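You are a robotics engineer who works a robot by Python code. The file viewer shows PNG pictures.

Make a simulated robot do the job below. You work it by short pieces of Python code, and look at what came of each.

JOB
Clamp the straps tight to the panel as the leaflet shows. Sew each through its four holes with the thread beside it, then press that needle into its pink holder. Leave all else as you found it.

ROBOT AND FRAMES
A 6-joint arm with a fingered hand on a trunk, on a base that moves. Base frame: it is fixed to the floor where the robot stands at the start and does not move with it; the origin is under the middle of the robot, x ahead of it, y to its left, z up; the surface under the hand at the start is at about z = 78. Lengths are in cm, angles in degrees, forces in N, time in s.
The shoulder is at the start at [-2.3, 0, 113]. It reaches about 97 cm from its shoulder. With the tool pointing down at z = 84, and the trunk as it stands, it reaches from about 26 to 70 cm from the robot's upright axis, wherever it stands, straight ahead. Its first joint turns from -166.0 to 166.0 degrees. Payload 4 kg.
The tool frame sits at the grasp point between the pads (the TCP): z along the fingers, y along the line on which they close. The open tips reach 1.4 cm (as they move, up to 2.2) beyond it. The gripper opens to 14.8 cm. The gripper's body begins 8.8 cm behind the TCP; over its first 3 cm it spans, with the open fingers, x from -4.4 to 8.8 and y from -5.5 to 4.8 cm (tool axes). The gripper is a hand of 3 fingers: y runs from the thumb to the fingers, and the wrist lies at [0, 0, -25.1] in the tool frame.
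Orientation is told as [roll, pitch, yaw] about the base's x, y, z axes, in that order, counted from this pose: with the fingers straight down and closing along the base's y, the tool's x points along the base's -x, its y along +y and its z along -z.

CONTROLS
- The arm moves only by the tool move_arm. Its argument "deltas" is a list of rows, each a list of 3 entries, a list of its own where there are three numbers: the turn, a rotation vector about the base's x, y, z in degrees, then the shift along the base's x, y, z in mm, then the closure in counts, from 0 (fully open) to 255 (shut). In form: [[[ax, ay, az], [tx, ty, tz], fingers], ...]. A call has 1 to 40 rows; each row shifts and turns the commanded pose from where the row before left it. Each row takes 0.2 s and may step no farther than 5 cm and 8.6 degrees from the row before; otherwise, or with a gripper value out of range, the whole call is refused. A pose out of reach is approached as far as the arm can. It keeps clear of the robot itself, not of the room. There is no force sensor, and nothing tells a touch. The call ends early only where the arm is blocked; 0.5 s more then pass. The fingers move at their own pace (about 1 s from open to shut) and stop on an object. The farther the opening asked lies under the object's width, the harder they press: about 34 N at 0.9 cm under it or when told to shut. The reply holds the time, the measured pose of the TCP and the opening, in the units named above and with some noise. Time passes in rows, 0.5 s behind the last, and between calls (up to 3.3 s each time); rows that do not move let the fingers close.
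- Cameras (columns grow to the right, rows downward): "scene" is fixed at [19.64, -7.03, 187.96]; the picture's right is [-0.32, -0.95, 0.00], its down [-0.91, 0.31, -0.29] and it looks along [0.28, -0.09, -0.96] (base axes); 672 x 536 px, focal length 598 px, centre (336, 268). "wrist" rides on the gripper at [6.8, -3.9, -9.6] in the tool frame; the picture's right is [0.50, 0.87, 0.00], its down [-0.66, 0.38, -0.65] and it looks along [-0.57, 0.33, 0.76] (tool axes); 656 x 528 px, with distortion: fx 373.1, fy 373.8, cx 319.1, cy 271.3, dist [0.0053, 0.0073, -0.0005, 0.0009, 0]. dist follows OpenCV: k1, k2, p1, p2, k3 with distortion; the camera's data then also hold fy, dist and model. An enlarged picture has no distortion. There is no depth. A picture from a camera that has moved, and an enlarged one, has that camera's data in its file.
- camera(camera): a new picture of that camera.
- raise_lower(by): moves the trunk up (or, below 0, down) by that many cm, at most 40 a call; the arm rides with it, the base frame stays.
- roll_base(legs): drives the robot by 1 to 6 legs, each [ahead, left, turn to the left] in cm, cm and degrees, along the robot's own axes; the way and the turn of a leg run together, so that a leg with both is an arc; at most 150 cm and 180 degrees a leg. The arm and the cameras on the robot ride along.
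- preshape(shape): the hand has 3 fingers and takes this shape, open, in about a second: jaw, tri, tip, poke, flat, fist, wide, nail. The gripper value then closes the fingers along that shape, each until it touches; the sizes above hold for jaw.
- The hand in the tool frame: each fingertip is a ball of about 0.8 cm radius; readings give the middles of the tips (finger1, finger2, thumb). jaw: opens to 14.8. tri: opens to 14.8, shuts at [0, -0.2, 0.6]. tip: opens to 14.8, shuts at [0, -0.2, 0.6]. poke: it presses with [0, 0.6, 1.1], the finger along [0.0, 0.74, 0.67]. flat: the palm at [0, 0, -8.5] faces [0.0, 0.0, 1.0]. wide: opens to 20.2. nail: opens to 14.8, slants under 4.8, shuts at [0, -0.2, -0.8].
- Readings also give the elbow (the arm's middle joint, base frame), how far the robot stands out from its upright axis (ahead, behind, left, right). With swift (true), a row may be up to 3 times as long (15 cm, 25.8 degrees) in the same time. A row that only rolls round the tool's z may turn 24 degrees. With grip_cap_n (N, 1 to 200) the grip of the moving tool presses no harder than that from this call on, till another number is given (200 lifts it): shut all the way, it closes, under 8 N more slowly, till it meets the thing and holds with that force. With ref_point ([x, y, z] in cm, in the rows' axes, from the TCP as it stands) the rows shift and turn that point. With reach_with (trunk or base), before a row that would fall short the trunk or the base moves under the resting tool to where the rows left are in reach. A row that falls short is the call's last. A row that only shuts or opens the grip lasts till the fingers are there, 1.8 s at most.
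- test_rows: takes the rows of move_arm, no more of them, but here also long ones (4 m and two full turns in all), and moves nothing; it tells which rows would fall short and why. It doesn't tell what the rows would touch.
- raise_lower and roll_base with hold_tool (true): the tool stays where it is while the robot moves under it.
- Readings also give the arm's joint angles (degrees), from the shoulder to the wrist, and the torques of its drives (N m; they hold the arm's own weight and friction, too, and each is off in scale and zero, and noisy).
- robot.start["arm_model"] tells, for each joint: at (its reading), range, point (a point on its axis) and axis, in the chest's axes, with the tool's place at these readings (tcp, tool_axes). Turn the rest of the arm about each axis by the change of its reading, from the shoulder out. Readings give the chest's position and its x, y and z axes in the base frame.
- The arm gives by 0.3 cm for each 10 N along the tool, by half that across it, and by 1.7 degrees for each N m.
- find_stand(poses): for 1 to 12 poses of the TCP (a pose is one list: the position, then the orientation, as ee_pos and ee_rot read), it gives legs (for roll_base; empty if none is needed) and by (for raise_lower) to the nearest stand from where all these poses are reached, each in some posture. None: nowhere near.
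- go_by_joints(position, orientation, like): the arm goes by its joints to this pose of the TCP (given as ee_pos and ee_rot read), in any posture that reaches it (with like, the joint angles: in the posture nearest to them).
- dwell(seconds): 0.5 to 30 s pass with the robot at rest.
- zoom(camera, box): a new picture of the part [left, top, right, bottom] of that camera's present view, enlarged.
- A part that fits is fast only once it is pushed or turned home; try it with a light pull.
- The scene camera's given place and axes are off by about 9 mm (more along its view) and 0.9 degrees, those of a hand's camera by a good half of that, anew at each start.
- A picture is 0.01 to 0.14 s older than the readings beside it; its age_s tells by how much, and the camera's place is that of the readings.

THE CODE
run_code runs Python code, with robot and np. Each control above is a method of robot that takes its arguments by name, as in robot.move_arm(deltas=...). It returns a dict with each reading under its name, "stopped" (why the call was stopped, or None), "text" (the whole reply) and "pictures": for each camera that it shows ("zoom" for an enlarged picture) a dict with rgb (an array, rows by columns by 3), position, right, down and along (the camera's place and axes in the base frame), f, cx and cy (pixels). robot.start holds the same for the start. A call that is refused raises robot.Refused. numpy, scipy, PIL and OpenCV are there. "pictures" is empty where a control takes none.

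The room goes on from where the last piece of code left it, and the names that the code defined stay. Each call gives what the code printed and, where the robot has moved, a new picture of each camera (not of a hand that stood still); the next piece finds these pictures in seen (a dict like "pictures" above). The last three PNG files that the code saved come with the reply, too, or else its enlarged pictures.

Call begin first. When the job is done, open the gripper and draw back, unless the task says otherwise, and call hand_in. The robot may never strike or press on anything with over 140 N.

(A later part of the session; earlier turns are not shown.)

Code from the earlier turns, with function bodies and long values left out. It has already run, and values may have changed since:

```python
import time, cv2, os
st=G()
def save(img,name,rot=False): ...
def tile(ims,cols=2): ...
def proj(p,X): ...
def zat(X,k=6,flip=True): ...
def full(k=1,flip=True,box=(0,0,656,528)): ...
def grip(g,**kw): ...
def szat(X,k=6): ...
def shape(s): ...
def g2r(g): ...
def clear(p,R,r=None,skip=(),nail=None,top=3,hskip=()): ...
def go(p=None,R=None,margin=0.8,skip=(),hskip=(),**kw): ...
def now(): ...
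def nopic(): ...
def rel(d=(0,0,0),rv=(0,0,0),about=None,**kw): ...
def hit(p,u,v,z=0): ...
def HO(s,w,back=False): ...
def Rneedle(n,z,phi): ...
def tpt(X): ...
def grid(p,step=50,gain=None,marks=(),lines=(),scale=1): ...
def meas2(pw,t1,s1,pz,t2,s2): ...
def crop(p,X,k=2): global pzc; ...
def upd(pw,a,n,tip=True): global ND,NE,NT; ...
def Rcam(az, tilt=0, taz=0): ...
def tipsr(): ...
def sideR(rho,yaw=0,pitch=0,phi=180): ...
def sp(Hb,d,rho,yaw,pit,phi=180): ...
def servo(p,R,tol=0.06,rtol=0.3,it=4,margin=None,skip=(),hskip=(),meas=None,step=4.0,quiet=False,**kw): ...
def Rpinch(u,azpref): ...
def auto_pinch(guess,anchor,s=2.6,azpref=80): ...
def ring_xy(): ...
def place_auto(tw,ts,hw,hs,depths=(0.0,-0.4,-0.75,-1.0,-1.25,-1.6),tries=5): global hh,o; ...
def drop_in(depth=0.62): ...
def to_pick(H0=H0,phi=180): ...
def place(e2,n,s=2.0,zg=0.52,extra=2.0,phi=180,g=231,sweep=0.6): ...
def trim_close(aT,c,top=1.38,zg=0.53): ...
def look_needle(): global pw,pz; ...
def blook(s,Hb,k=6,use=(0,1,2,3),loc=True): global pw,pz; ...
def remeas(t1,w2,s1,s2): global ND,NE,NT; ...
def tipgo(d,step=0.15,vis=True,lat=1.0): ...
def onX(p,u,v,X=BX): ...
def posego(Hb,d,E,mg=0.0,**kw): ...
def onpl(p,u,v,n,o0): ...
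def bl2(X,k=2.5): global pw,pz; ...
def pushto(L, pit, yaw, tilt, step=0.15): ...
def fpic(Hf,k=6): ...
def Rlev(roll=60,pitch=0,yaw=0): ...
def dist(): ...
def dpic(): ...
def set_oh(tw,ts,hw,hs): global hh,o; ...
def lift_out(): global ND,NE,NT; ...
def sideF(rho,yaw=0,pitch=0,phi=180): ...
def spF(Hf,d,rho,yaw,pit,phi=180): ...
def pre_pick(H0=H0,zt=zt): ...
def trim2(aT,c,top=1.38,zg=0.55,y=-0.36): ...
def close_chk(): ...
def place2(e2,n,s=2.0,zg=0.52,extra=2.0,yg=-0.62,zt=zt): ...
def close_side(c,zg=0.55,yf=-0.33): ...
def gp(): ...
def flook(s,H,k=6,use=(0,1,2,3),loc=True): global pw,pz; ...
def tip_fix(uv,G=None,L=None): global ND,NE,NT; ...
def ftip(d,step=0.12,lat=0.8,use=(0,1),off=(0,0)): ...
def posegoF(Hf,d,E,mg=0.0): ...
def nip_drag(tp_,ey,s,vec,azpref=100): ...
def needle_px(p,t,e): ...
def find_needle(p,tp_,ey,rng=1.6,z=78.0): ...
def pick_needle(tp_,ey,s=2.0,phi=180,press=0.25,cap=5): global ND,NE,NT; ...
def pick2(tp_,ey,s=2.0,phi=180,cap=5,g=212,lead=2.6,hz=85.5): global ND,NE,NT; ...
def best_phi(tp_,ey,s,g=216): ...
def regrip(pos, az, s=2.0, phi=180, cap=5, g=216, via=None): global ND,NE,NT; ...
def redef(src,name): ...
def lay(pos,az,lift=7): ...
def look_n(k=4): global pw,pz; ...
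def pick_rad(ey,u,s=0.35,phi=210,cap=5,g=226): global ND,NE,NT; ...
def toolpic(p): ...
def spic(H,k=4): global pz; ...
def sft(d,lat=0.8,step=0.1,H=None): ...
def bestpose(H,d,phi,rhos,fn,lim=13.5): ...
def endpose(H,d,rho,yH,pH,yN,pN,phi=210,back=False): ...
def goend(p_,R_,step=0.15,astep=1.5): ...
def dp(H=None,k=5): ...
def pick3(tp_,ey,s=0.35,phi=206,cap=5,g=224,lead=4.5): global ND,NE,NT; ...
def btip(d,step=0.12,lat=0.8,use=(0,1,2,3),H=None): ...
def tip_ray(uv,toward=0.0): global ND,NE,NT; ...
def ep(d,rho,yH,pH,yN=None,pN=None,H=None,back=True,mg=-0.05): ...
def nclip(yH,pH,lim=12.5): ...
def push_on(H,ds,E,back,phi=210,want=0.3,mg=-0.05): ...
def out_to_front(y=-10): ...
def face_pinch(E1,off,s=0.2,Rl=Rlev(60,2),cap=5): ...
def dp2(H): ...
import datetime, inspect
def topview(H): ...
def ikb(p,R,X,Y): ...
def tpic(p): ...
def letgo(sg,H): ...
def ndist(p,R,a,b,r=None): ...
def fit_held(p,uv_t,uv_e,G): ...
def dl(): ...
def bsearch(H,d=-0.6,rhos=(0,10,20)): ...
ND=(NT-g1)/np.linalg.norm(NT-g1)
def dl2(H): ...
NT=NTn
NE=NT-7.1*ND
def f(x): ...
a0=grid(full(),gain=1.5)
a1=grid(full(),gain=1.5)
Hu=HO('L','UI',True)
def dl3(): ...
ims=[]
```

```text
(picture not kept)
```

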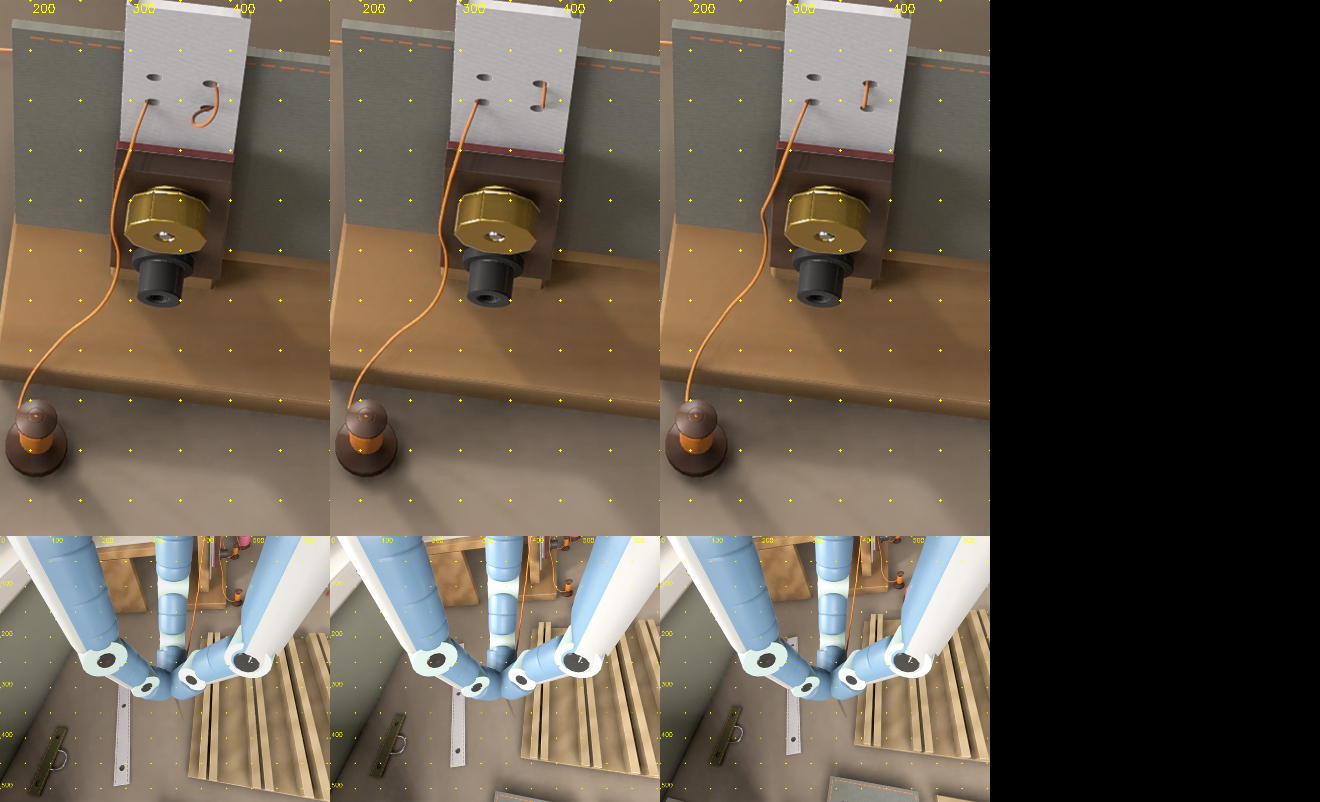

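```python
Rd=Rcam(125); T_=np.array([69.8,35.3,78.0]); v=np.array([0.35,-0.937,0])
go([69.8,35.3,91],Rd,quiet=True,step=1.0,astep=5); robot.dwell(seconds=1.5); now(); rel(np.array([69.8,35.3,87.6])-st.tp,step=0.5); robot.dwell(seconds=0.7)
for th in (12,25,40,55,68,78,84):
    P_=T_+v*7.2*np.sin(np.radians(th))+[0,0,7.1*np.cos(np.radians(th))+1.55]; go(P_,Rd,quiet=True,step=0.4,margin=0.1)
now(); print(st.tp); a0=grid(full(),gain=1.3); grip(205); robot.dwell(seconds=0.5); rel([0,0,2],step=0.6); rel([0,0,9],step=2.5); shape('nail'); grip(200,grip_cap_n=5)
go([71.5,29,86.5],Rneedle(-v,[0,0,-1],240),quiet=True,astep=8); now(); p=full(); nopic(); save(tile([a0,grid(p,gain=1.3)]),'a.png')
```

```text
[72.344 28.618 80.196]
at 9330 s; pictures: scene, wrist, z.png, a.png
```

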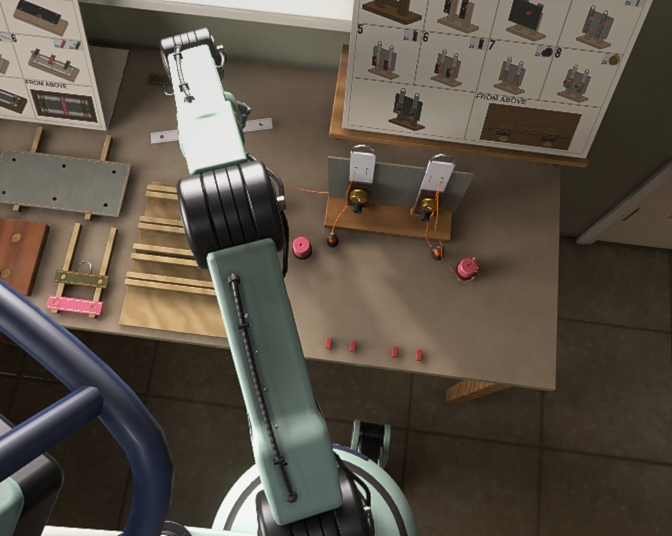

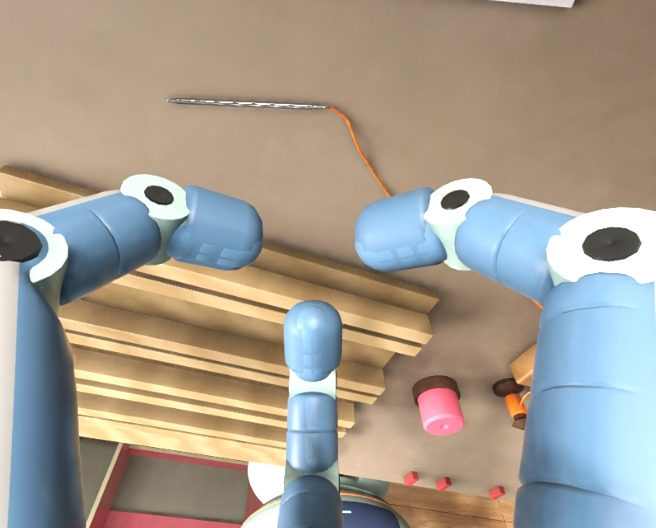

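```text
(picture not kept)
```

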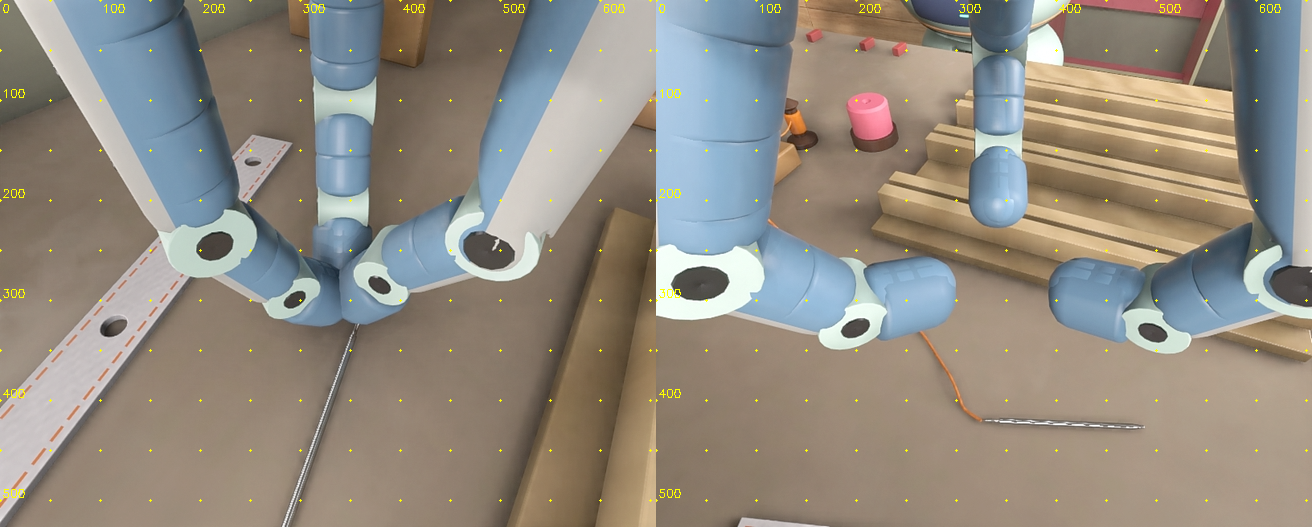

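```python
ims=pick3(hit(p,488,427,78),hit(p,326,420,78),s=0.55,phi=205); print(st.last['joint angles'])
go([70,26,90],sideR(0,-25,0,210)[0],quiet=True,step=1.2,astep=6); go([67,22,99],sideR(35,0,0,210)[0],quiet=True,step=1.0,astep=4); robot.dwell(seconds=1); now(); print(st.last['joint angles'],tipsr())
X=tpt(NT-ND*2.0); pw=zat(X,3); pz=crop(szat(X,6),X,2); nopic(); save(tile([grid(pw,gain=1.3),grid(pz,gain=1.3)]+ims[1:]),'a.png')
```

```text
needle tip [71.84 35.75 78.  ] eye [74.15 29.04 78.  ] score 29.0
needle tip [72.11 35.65 78.  ] eye [74.41 28.94 78.  ] score 28.5
v [0.09  0.031 0.   ]
(4.16, 'rails', 'f21')
[-0.05 -0.13  0.11]
([0.58, 0.88, 0.86], [-0.8, -0.85, -0.85])
[-21.2, 60.7, 0.0, 49.3, -3.6, 62.0, 160.8]
[-3.3, 29.5, 0.0, 89.3, 41.8, 57.0, 45.6] ([0.59, 0.88, 0.86], [-0.7, -0.85, -0.85])
at 9353 s; pictures: scene, wrist, z.png, a.png
```

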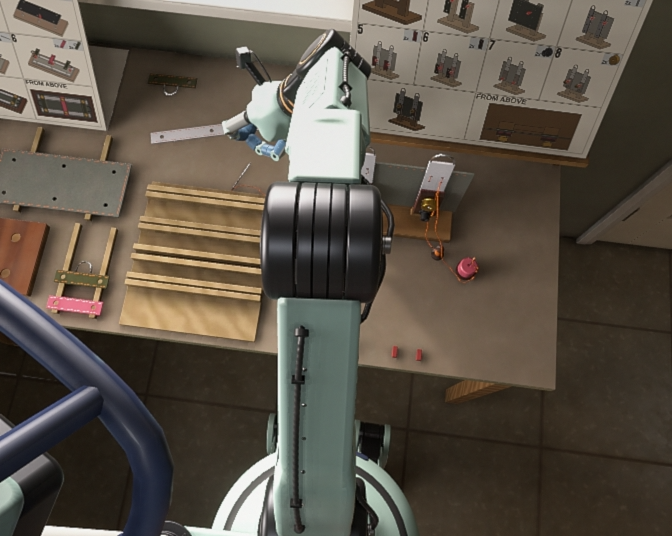

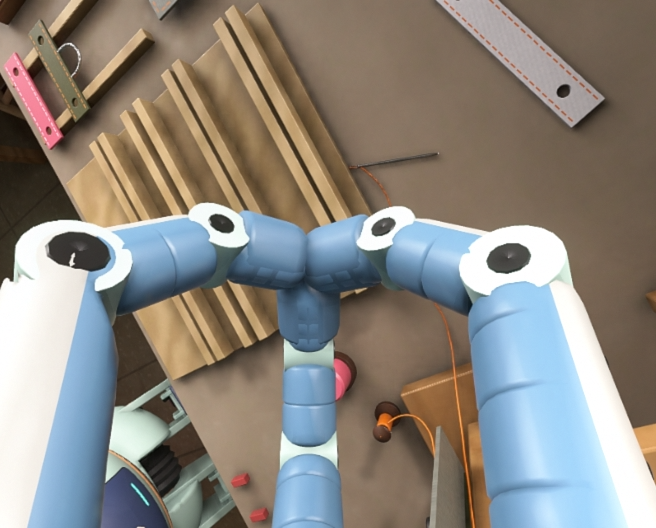

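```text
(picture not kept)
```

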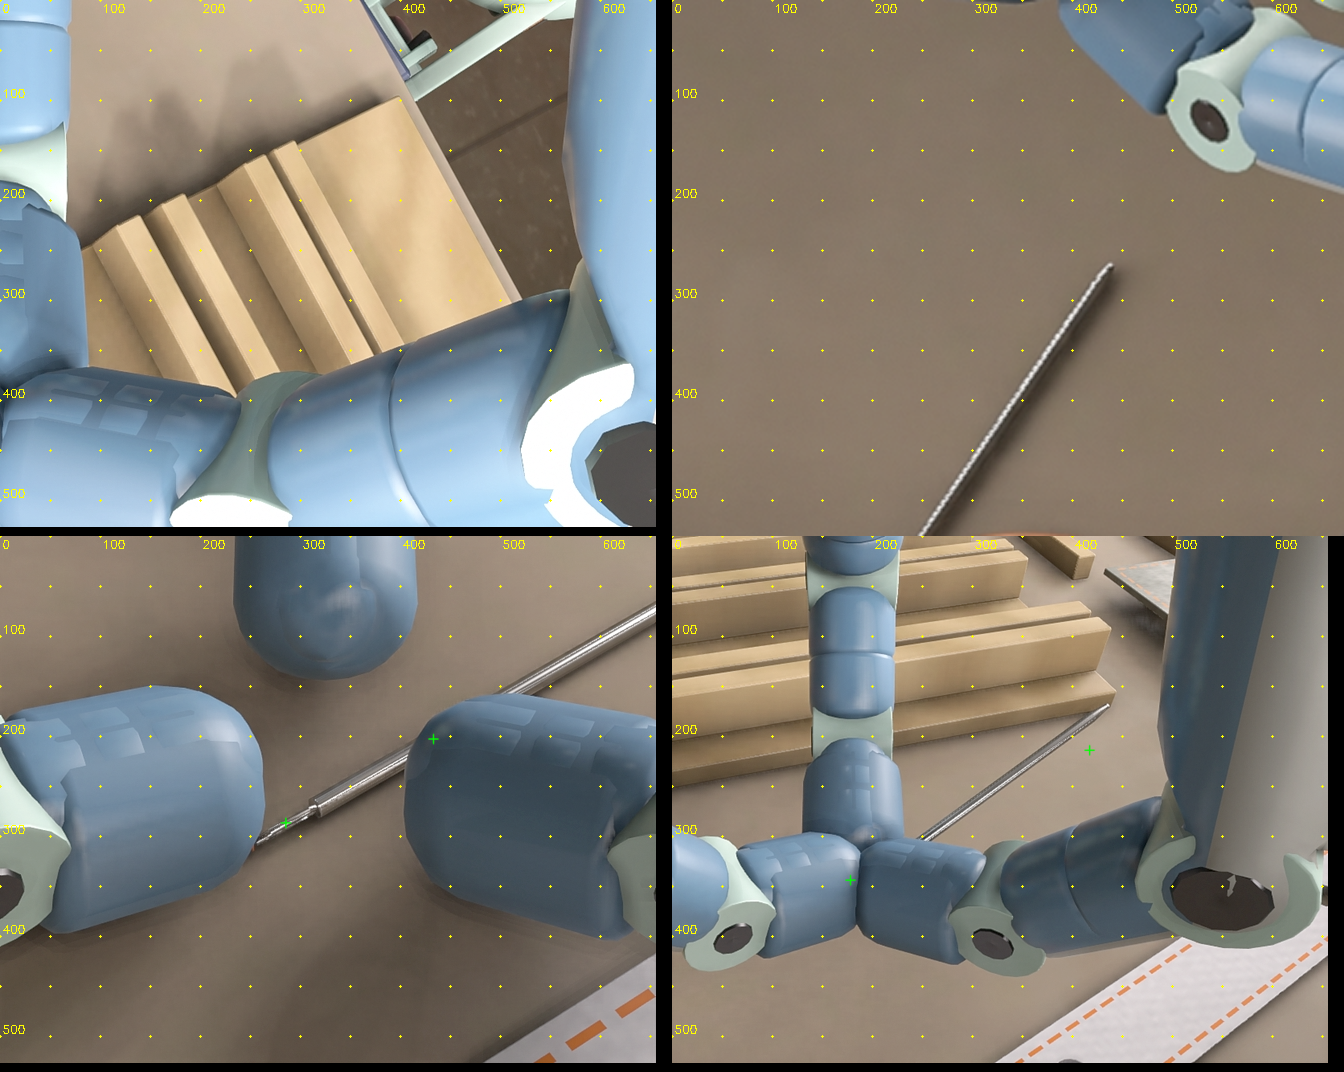

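```python
st.held=None; p=full(); eL=hit(p,305,361,78); tL=hit(p,217,374,78); print(eL,tL); grip(200,grip_cap_n=5)
u=(tL-eL)/np.linalg.norm(tL-eL); tL=eL+7.1*u
go(np.r_[(eL+u*3.5)[:2]+[0,-1.5],87.5],Rneedle(u,[0,0,-1],0),quiet=True,astep=8); now(); p=full(); print(st.last['joint angles']); tL,eL=find_needle(p,tL,eL); u=(tL-eL)/7.1
for ph in (0,60):
    R_=Rneedle(u,[0,0,-1],ph); print(ph,clear(np.r_[(eL+u*5)[:2],78.0],R_,r=g2r(218),skip=('table',))[0])
nopic(); save(grid(p,gain=1.3,marks=[tL,eL]),'a.png')
```

```text
[65.592 27.917 78.   ] [72.084 25.063 78.   ]
[-19.8, 44.0, 0.0, 75.3, -4.1, 52.5, 137.9]
needle tip [72.02 23.75 78.  ] eye [65.55 26.69 78.  ] score 25.8
0 (-0.06, 'rails', 'f21')
60 (1.58, 'rack', 'th2')
at 9361 s; pictures: scene, wrist, z.png, a.png
```

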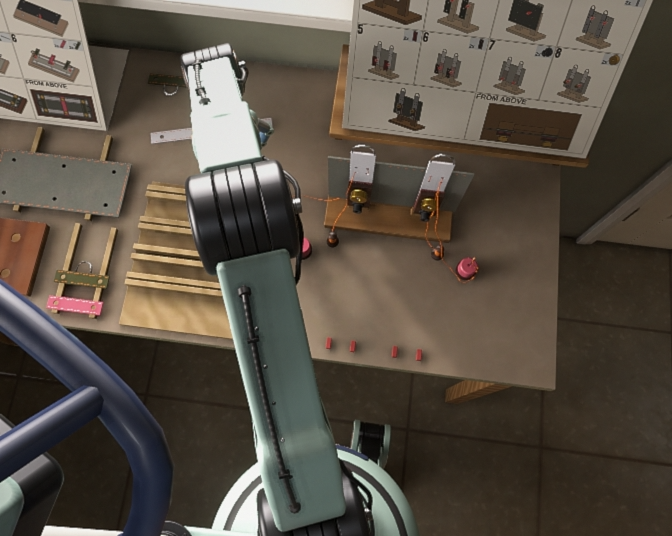

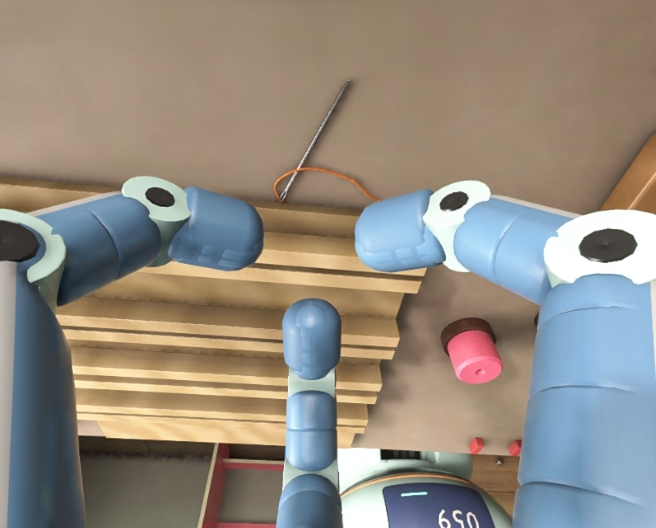

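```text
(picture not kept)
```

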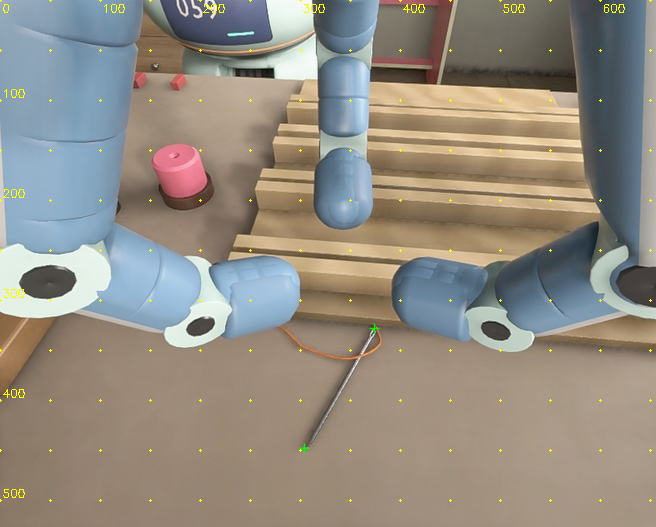

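```python
ims=pick2(tL,eL,s=4.9,phi=60,g=217); print(st.last['joint angles'],st.tp); rel([1,3,4],step=1)
go([71,31,87],Rneedle([0.7,0.7,0],[0,0,-1],60),quiet=True,astep=6); go([70.5,34,87],Rneedle([-0.45,0.9,0],[0,0,-1],60),quiet=True,astep=6); now(); a1=grid(full(),gain=1.3)
tL,eL=lay([72.3,28.3],117); print(tL,eL,st.last['joint angles'])
grip(200); go([71,29,86.5],Rneedle([-0.45,0.9,0],[0,0,-1],330),quiet=True,astep=8); go([71,29,86.5],Rneedle([-0.45,0.9,0],[0,0,-1],235),quiet=True,astep=8); now(); p=full(); nopic(); save(tile([ims[1],a1,grid(p,gain=1.3,marks=[tL,eL])]),'a.png'); print(st.last['joint angles'])
```

```text
needle tip [72.07 22.89 78.  ] eye [65.6  25.83 78.  ] score 26.5
needle tip [71.92 22.72 78.  ] eye [65.46 25.65 78.  ] score 26.0
v [-0.03  -0.067  0.   ]
(1.4, 'rack', 'th2')
[70.15 23.6  78.13] [ 0.21 -0.06  0.13] ([0.69, 1.04, 0.6], [-0.8, -0.76, -0.76])
([0.69, 0.92, 0.47], [-0.8, -0.8, -0.81])
[-17.7, 48.6, 0.0, 73.2, -3.5, 50.2, 75.9] [70.146 23.552 83.163]
[69.253 34.596 78.   ] [72.461 28.262 78.   ] [-25.5, 52.8, 0.0, 61.5, -4.3, 58.0, -57.3]
[-22.0, 50.4, 0.0, 63.9, -3.7, 57.7, 124.4]
at 9398 s; pictures: scene, wrist, z.png, a.png
```

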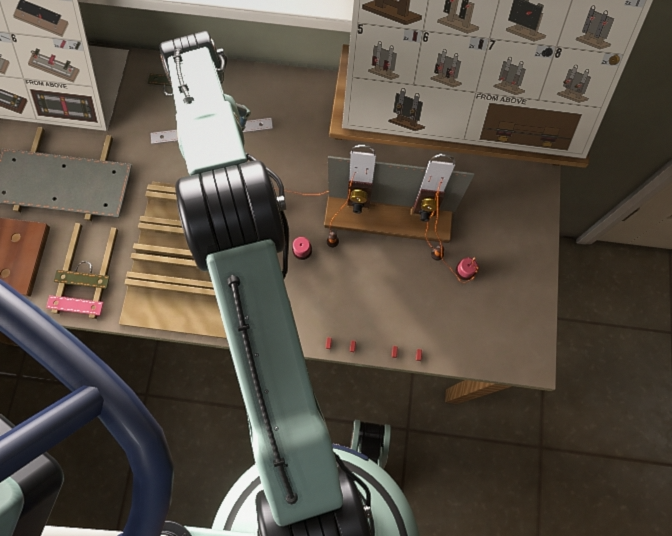

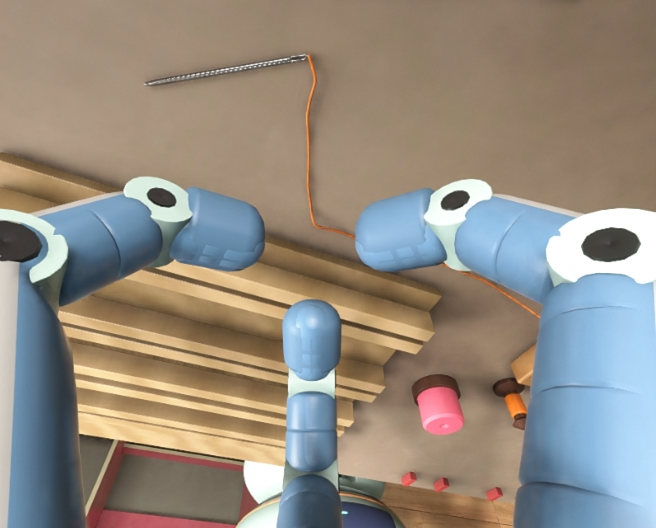

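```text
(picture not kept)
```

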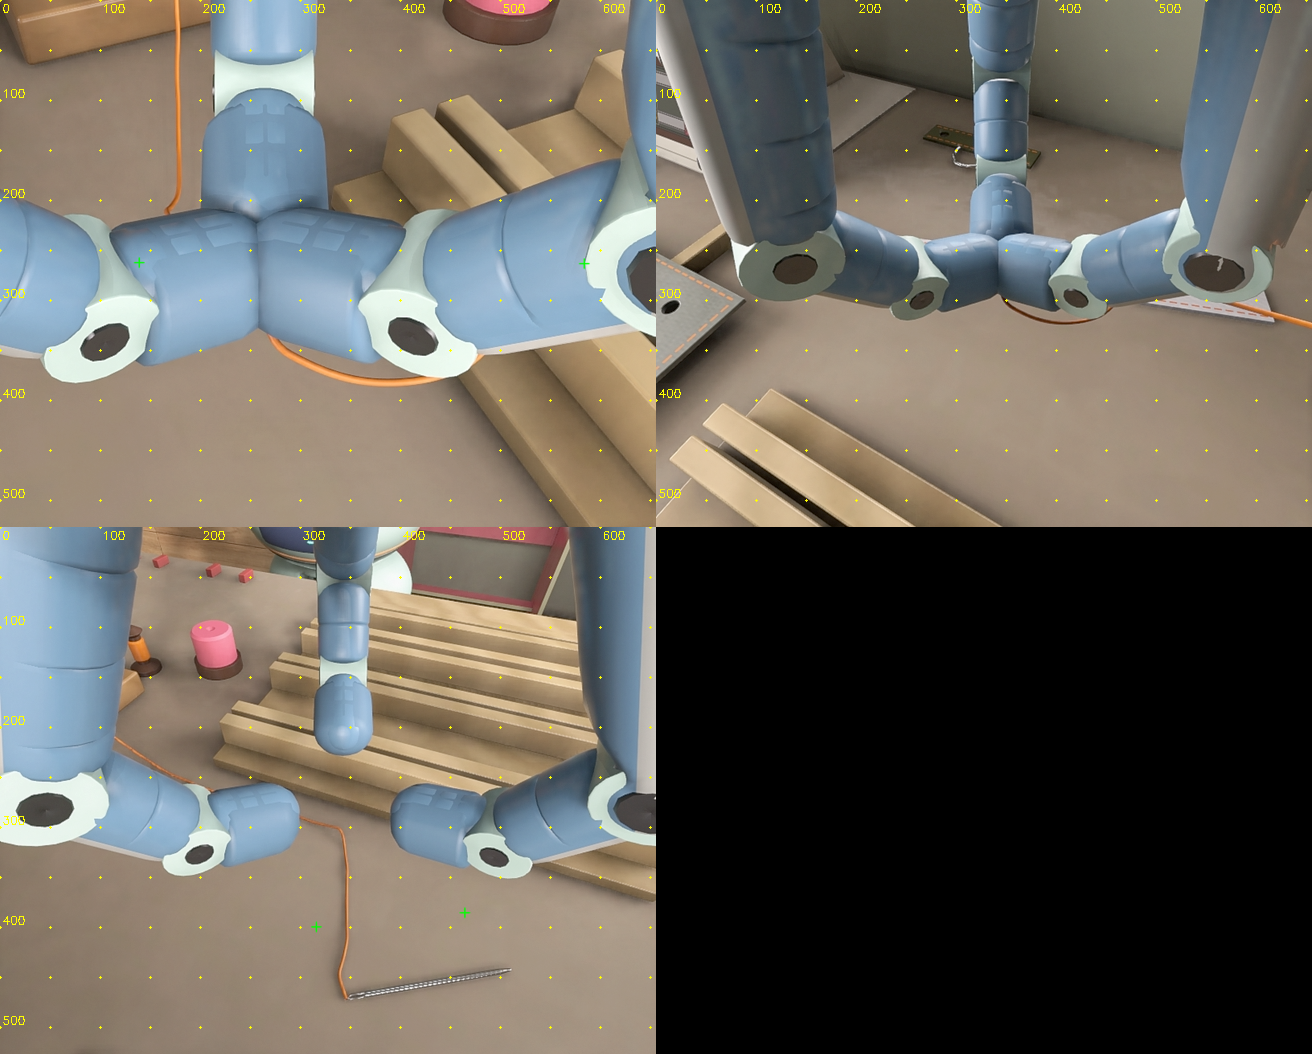

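```python
def eyefix(tp_,ey):
    u=(tp_-ey)/7.1; v=np.array([-u[1],u[0],0]); q=zat(ey,3); A=np.arange(-1.0,0.9,0.02); B=np.arange(-0.2,0.21,0.02); P=ey+[0,0,0.05]+A[None,:,None]*u+B[:,None,None]*v
    uv=proj(q,P.reshape(-1,3)).reshape(len(B),len(A),2).astype(np.float32); im=cv2.remap(q['rgb'],uv[...,0],uv[...,1],cv2.INTER_LINEAR).astype(np.float32); m=((im[...,0]-im[...,2])>75)&(im[...,0]>1.9*im[...,2]); k=np.where(m.sum(0)>=2)[0]
    if len(k)==0: print('no thread end'); return tp_,ey
    a=A[k.max()]-0.05; print('eye shift %.2f'%a); return (tp_+u*a,ey+u*a) if abs(a)<0.6 else (tp_,ey)
src=inspect.getsource(pick3).replace('def pick3','def pick4').replace("u=(tp_-ey)/7.1; v=(ey-e1)","u=(tp_-ey)/7.1; tp_,ey=eyefix(tp_,ey); v=(ey-e1)"); exec(src)
eL=hit(p,349,470,78); tL=hit(p,512,442,78); print(eL,tL); go([73.3,31.2,86.3],quiet=True)
ims=pick4(tL,eL,s=0.47,phi=205); print(st.last['joint angles']); nopic(); save(tile(ims[1:]),'a.png')
```

```text
[74.629 30.687 78.   ] [71.037 36.905 78.   ]
needle tip [71.24 37.23 78.  ] eye [74.79 31.08 78.  ] score 28.5
needle tip [71.51 37.36 78.  ] eye [75.13 31.26 78.  ] score 28.6
eye shift -0.11
v [0.15  0.089 0.   ]
(4.9, 'rack', 'f21')
[0.02 0.12 0.24]
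([0.83, 0.7, 0.64], [-0.6, -0.62, -0.59])
[-22.6, 65.8, 0.0, 38.6, -3.7, 67.6, 150.1]
at 9416 s; pictures: scene, wrist, z.png, a.png
```

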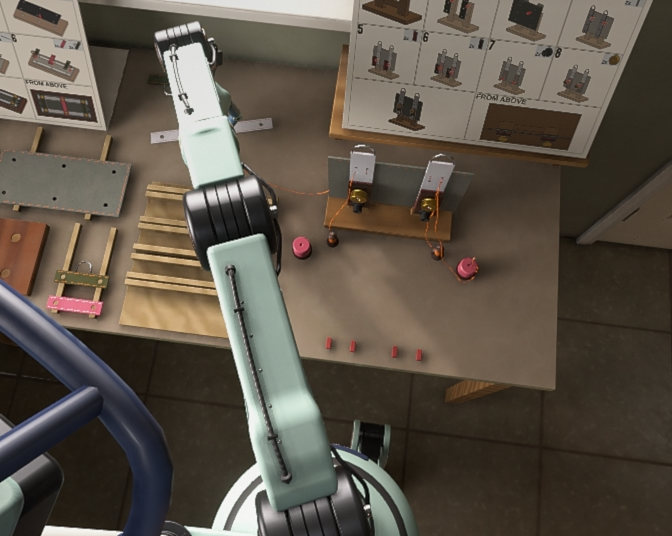

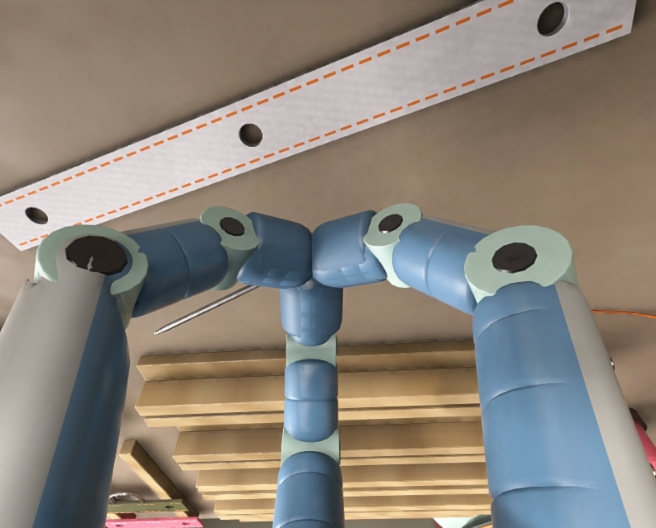

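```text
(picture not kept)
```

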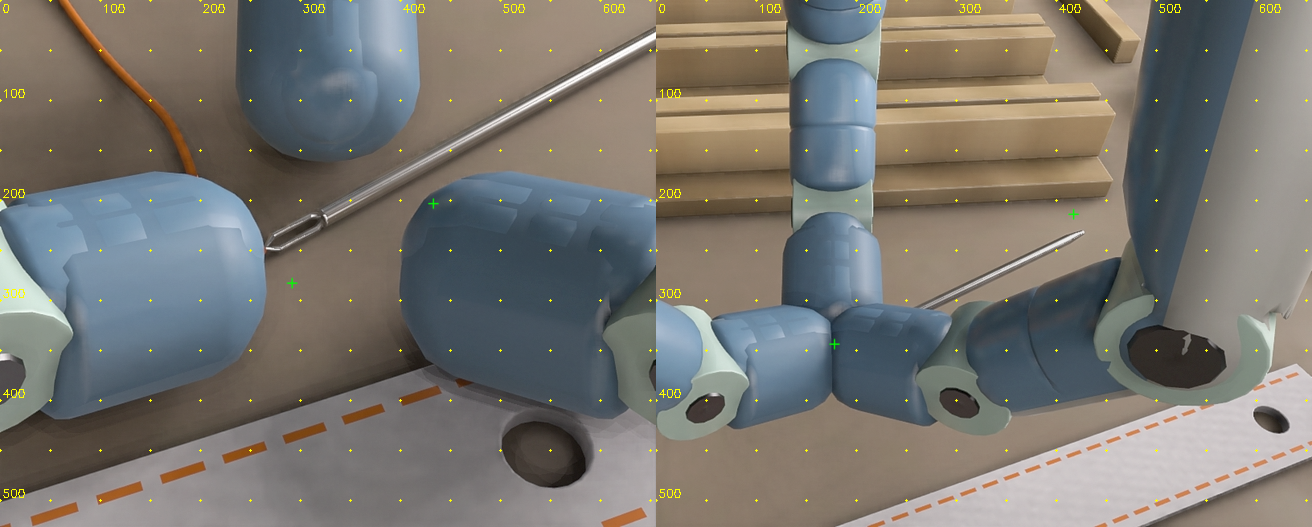

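```python
pw=zat(tpt(NT-ND*3),1.6); tip_fix((428,232),G=np.array([-0.3,-0.15,-0.1]),L=6.6); grip(255,grip_cap_n=7)
go([71,27,90],sideR(8,-30,0,210)[0],quiet=True,step=0.8,astep=3); go([67,22,99],sideR(35,0,0,210)[0],quiet=True,step=0.8,astep=3); robot.dwell(seconds=1); now(); print(st.last['joint angles'],tipsr())
X=tpt(NT-ND*2.0); pw=zat(X,3); pz=crop(szat(X,6),X,2); nopic(); save(tile([grid(pw,gain=1.3),grid(pz,gain=1.3)]),'a.png')
```

```text
NT [-6.05 -3.39 -0.08] ND [-0.871 -0.492  0.003] G [-0.3  -0.15 -0.1 ]
[-3.1, 29.8, 0.0, 89.0, 42.3, 57.3, 40.7] ([0.83, 0.7, 0.68], [-0.6, -0.62, -0.58])
at 9424 s; pictures: scene, wrist, z.png, a.png
```

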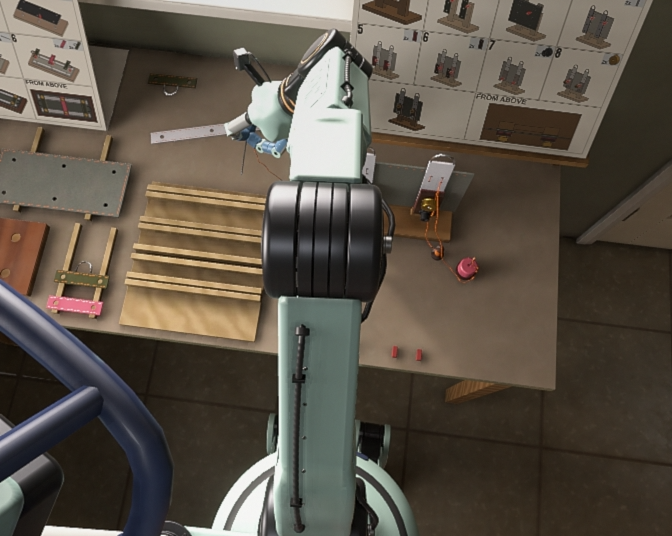

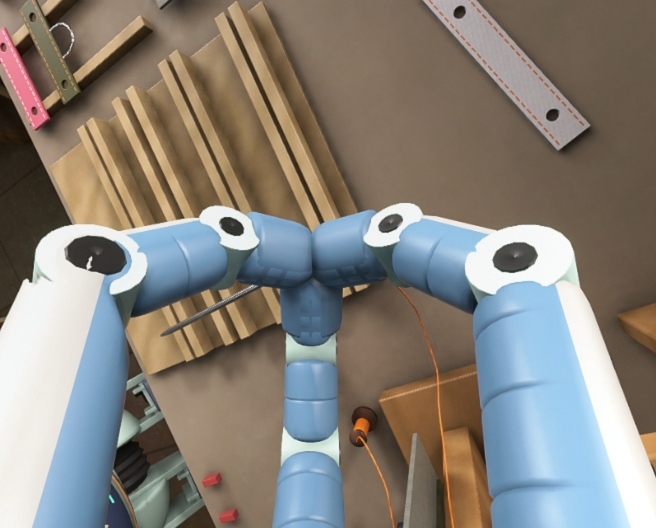

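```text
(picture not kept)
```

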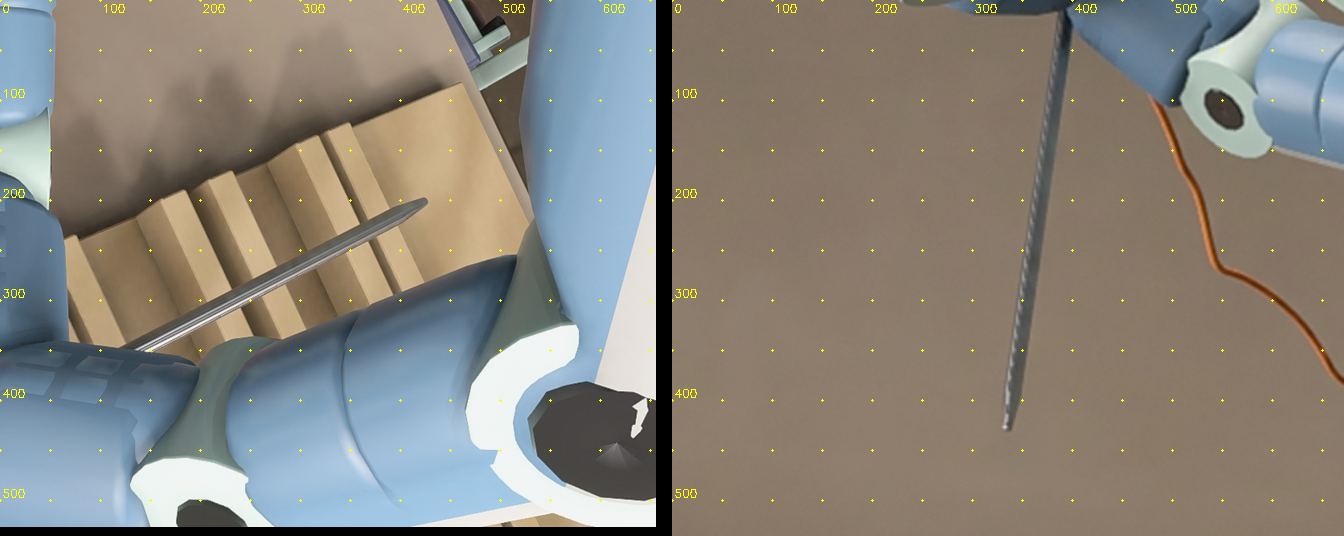

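```python
a,n=meas2(pw,(427,202),(145,347),pz,(335,431),(392,20)); upd(pw,a,n); print(NT,NE,ND); assert 6.6<np.linalg.norm(NT)<7.6 and np.linalg.norm(NE)<0.9
Hb=HO('L','UO',True); E=(10,0,-5); p_,R_=sp(Hb,-0.7,*E,210); print(clear(p_,R_))
go(p_+[-0.3,12,1.5],R_,quiet=True,step=1.0,astep=3); go(p_+[0.1,0,0.8],R_,quiet=True,step=0.8,margin=0.25); servo(p_,R_,it=2,step=0.4); print(st.last['joint angles'],tipsr()); blook('L',Hb,k=5,use=(0,))
```

```text
end [60.205 21.768 98.425] [0.066, 0.066] dir [-0.997 -0.033 -0.064] | tool [-6.38 -3.1   0.11] [-0.902 -0.43   0.034]
[-6.378 -3.096  0.114] [ 0.027 -0.042 -0.126] [-0.902 -0.43   0.034]
[(0.58, 'GL', 'held'), (0.88, 'PJ', 'held'), (0.88, 'leaflet', 'f11')]
servo 2 at [ 72.23   3.61 100.01] err [ 0.07 -0.03 -0.07] [ 0.01 -0.17  0.04] w 0.02
[5.6, 31.4, 0.0, 76.4, 12.6, 61.9, 54.5] ([0.83, 0.7, 0.68], [-0.6, -0.62, -0.58])
holeloc [ 0.032 -0.092  0.034] score 0.113 (10, 9)
tip-hole [ 0.66 -0.06  0.21]
at 9432 s; pictures: scene, wrist, z.png, a.png
```

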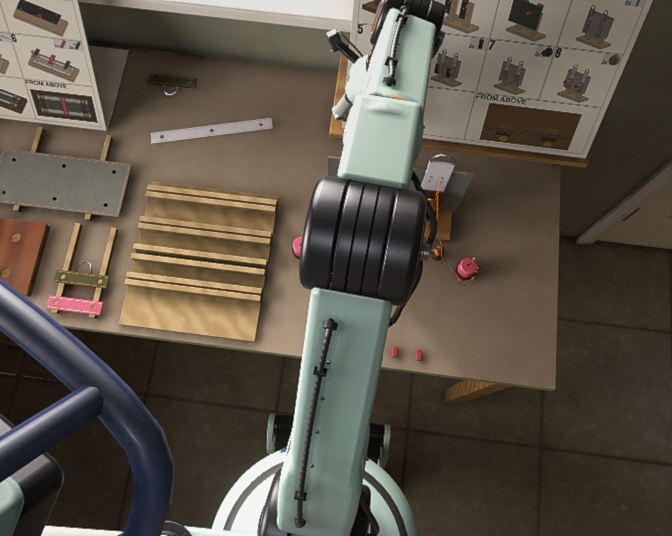

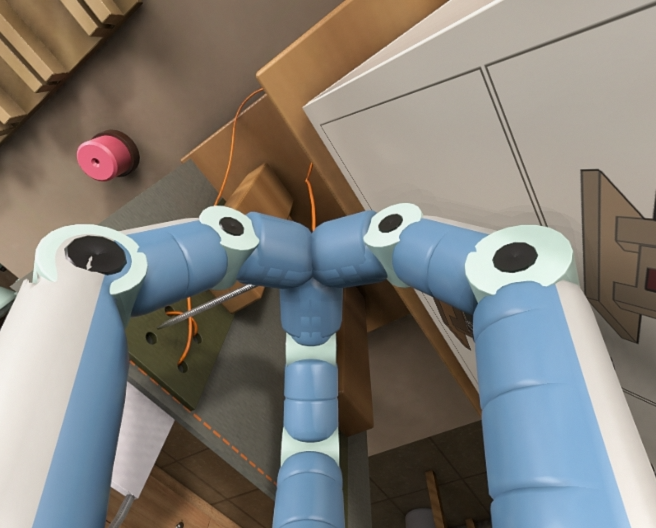

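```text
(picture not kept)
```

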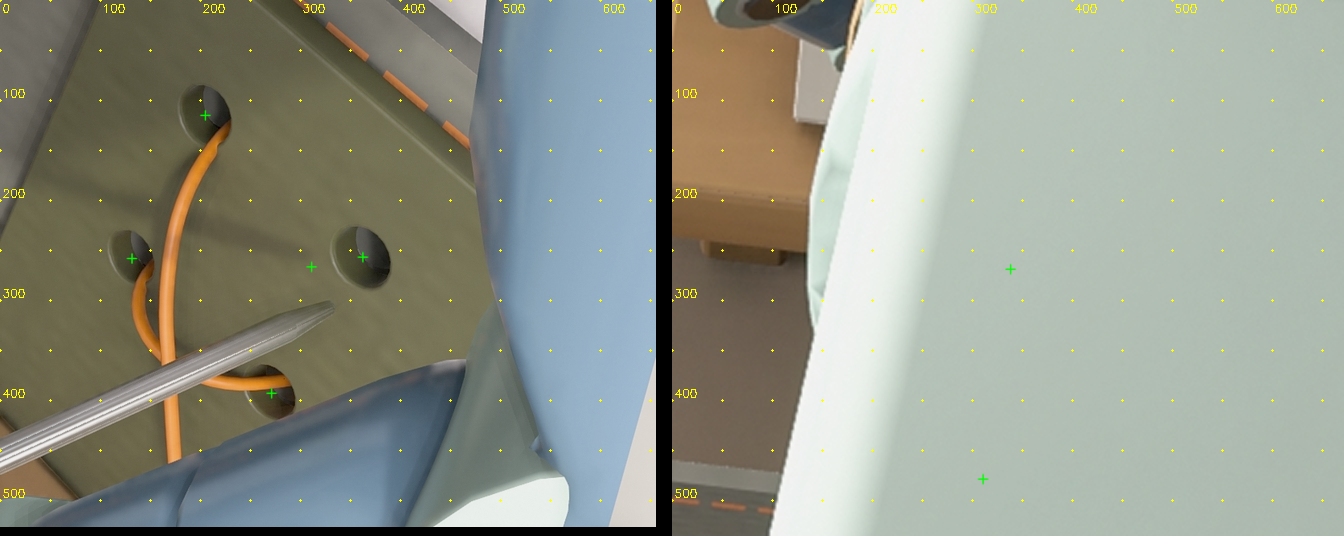

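```python
tip_fix((333,306),G=NT-ND*6.55,L=6.5)
ims=[btip(d,use=(0,),step=0.1) for d in (-0.5,-0.25,-0.05)]; nopic(); save(tile(ims,4),'a.png')
```

```text
NT [-6.18 -3.36  0.26] ND [-0.879 -0.474  0.056] G [-0.47 -0.28 -0.11]
d -0.5 [ 0.46 -0.03 -0.05] [-0.   -0.19  0.08] ([0.83, 0.7, 0.68], [-0.6, -0.62, -0.58])
d -0.25 [ 0.26 -0.16  0.22] [ 0.1  -0.06  0.  ] ([0.83, 0.7, 0.68], [-0.6, -0.62, -0.58])
d -0.05 [-0.08  0.1  -0.06] [-0.04 -0.11  0.05] ([0.83, 0.7, 0.68], [-0.6, -0.62, -0.58])
at 9437 s; pictures: scene, wrist, z.png, a.png
```

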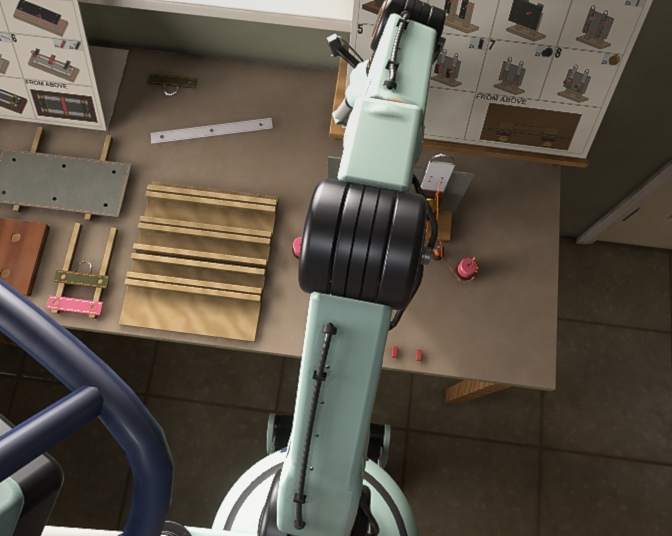

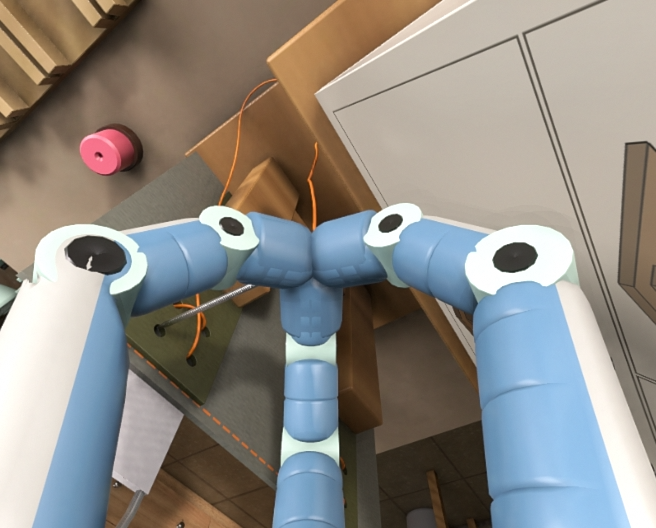

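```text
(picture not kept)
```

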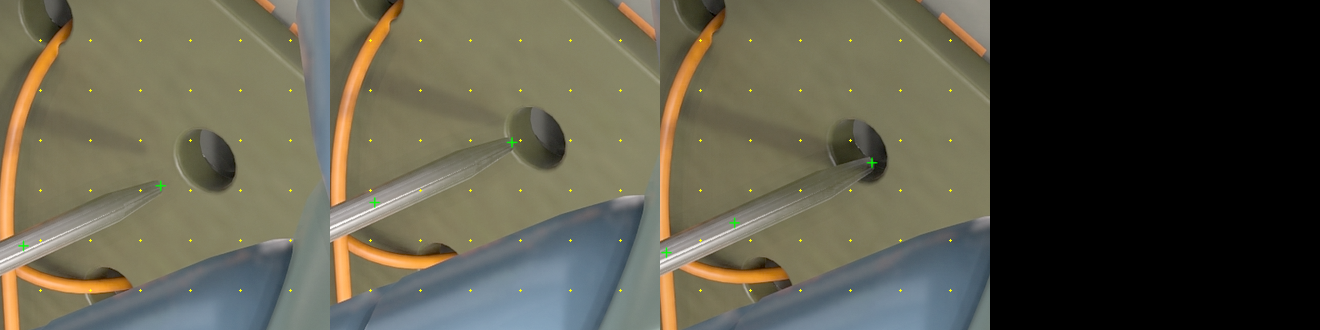

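```python
t0=tipsr(); ims=[]
for d in (0.15,0.4,0.7,1.05):
    ims.append(btip(d,use=(1,),step=0.08,lat=0.45))
    if np.abs(np.array(tipsr()[0])-t0[0]).max()>0.13: print('fingers moved'); break
nopic(); save(tile(ims,4),'a.png')
```

```text
d 0.15 [-0.    0.12  0.08] [ 0.03 -0.04  0.02] ([0.83, 0.7, 0.68], [-0.6, -0.62, -0.58])
d 0.4 [-0.29  0.08 -0.  ] [ 0.06 -0.16  0.06] ([0.83, 0.7, 0.68], [-0.6, -0.62, -0.58])
d 0.7 [-0.73 -0.13  0.03] [ 0.03 -0.01  0.  ] ([0.83, 0.7, 0.68], [-0.6, -0.62, -0.58])
d 1.05 [-1.06  0.06 -0.3 ] [-0.01 -0.08  0.05] ([0.83, 0.7, 0.68], [-0.6, -0.62, -0.58])
at 9444 s; pictures: scene, wrist, z.png, a.png
```

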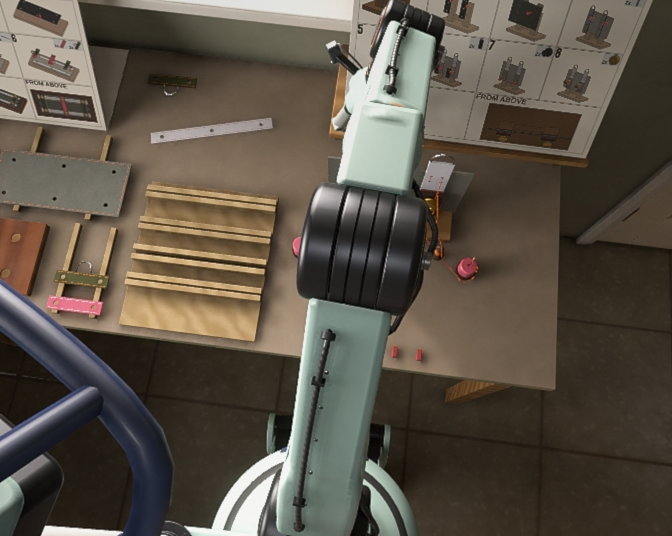

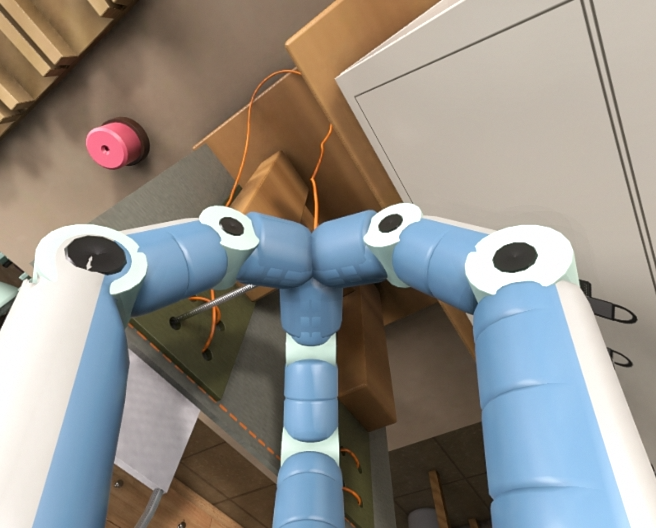

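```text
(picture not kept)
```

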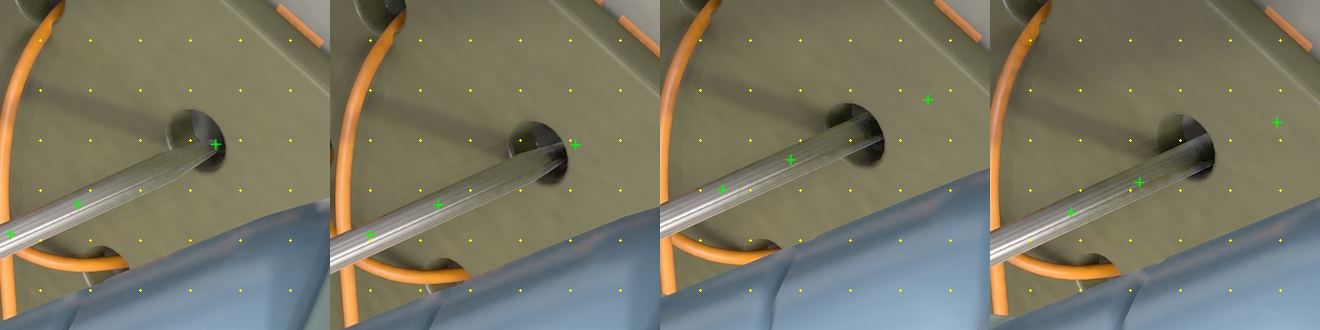

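```python
a0=btip(1.55,use=(1,),lat=0.6); grip(255,grip_cap_n=5); E,ims=push_on(Hb,(2.3,3.0,3.5,3.9,4.3,4.65,4.95,5.15),E,True); nopic(); save(tile(ims,4),'a.png')
```

```text
d 1.55 [-1.52  0.04 -0.07] [-0.01 -0.08  0.06] ([0.83, 0.7, 0.68], [-0.6, -0.62, -0.58])
2.3 (1.48, 'SL', 'palm') (np.int64(10), np.int64(0), np.int64(-5))
[-0.02  0.02  0.07] (1.51, 'SL', 'palm') ([0.83, 0.7, 0.68], [-0.6, -0.62, -0.58])
3.0 (1.3, 'SL', 'palm') (np.int64(10), np.int64(0), np.int64(-2))
[0.05 0.12 0.06] (1.4, 'SL', 'palm') ([0.83, 0.7, 0.68], [-0.6, -0.62, -0.58])
3.5 (0.99, 'GL', 'f21') (np.int64(10), np.int64(0), np.int64(-2))
[-0.12 -0.1  -0.14] (0.86, 'GL', 'f21') ([0.83, 0.7, 0.68], [-0.6, -0.62, -0.58])
3.9 (0.83, 'GL', 'f21') (np.int64(10), np.int64(3), np.int64(1))
[0.   0.01 0.13] (0.86, 'GL', 'f21') ([0.83, 0.7, 0.68], [-0.6, -0.62, -0.58])
4.3 (0.68, 'GL', 'f21') (np.int64(10), np.int64(6), np.int64(4))
[ 0.02 -0.04 -0.15] (0.67, 'GL', 'f21') ([0.83, 0.7, 0.68], [-0.6, -0.62, -0.58])
4.65 (0.54, 'GL', 'f21') (np.int64(20), np.int64(9), np.int64(7))
[-0.12  0.05  0.01] (0.42, 'GL', 'f21') ([0.83, 0.7, 0.68], [-0.6, -0.62, -0.58])
4.95 (0.41, 'GL', 'thtip') (np.int64(30), np.int64(12), np.int64(13))
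[ 0.13 -0.06  0.13] (0.55, 'GL', 'thtip') ([0.83, 0.7, 0.52], [-0.6, -0.62, -0.58])
5.15 (0.33, 'GL', 'thtip') (np.int64(25), np.int64(12), np.int64(19))
[ 0.02 -0.   -0.12] (0.34, 'GL', 'thtip') ([0.83, 0.7, 0.52], [-0.6, -0.62, -0.58])
at 9462 s; pictures: scene, wrist, z.png, a.png
```

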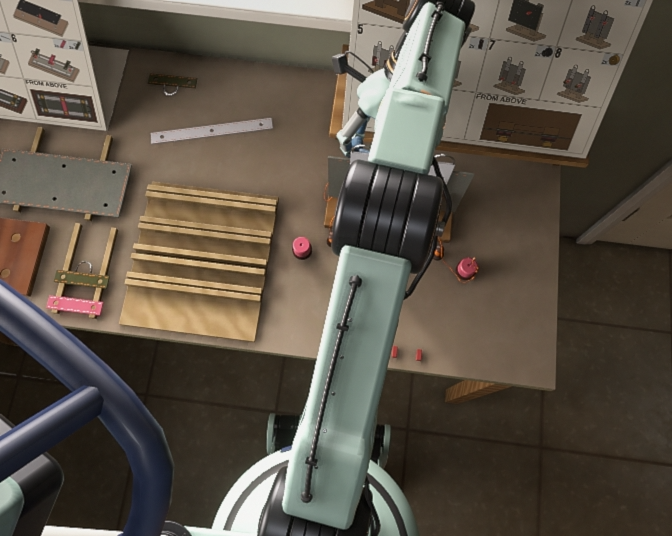

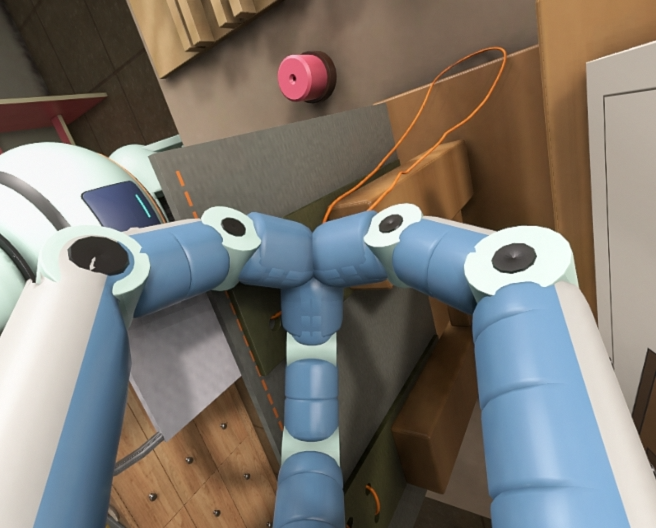

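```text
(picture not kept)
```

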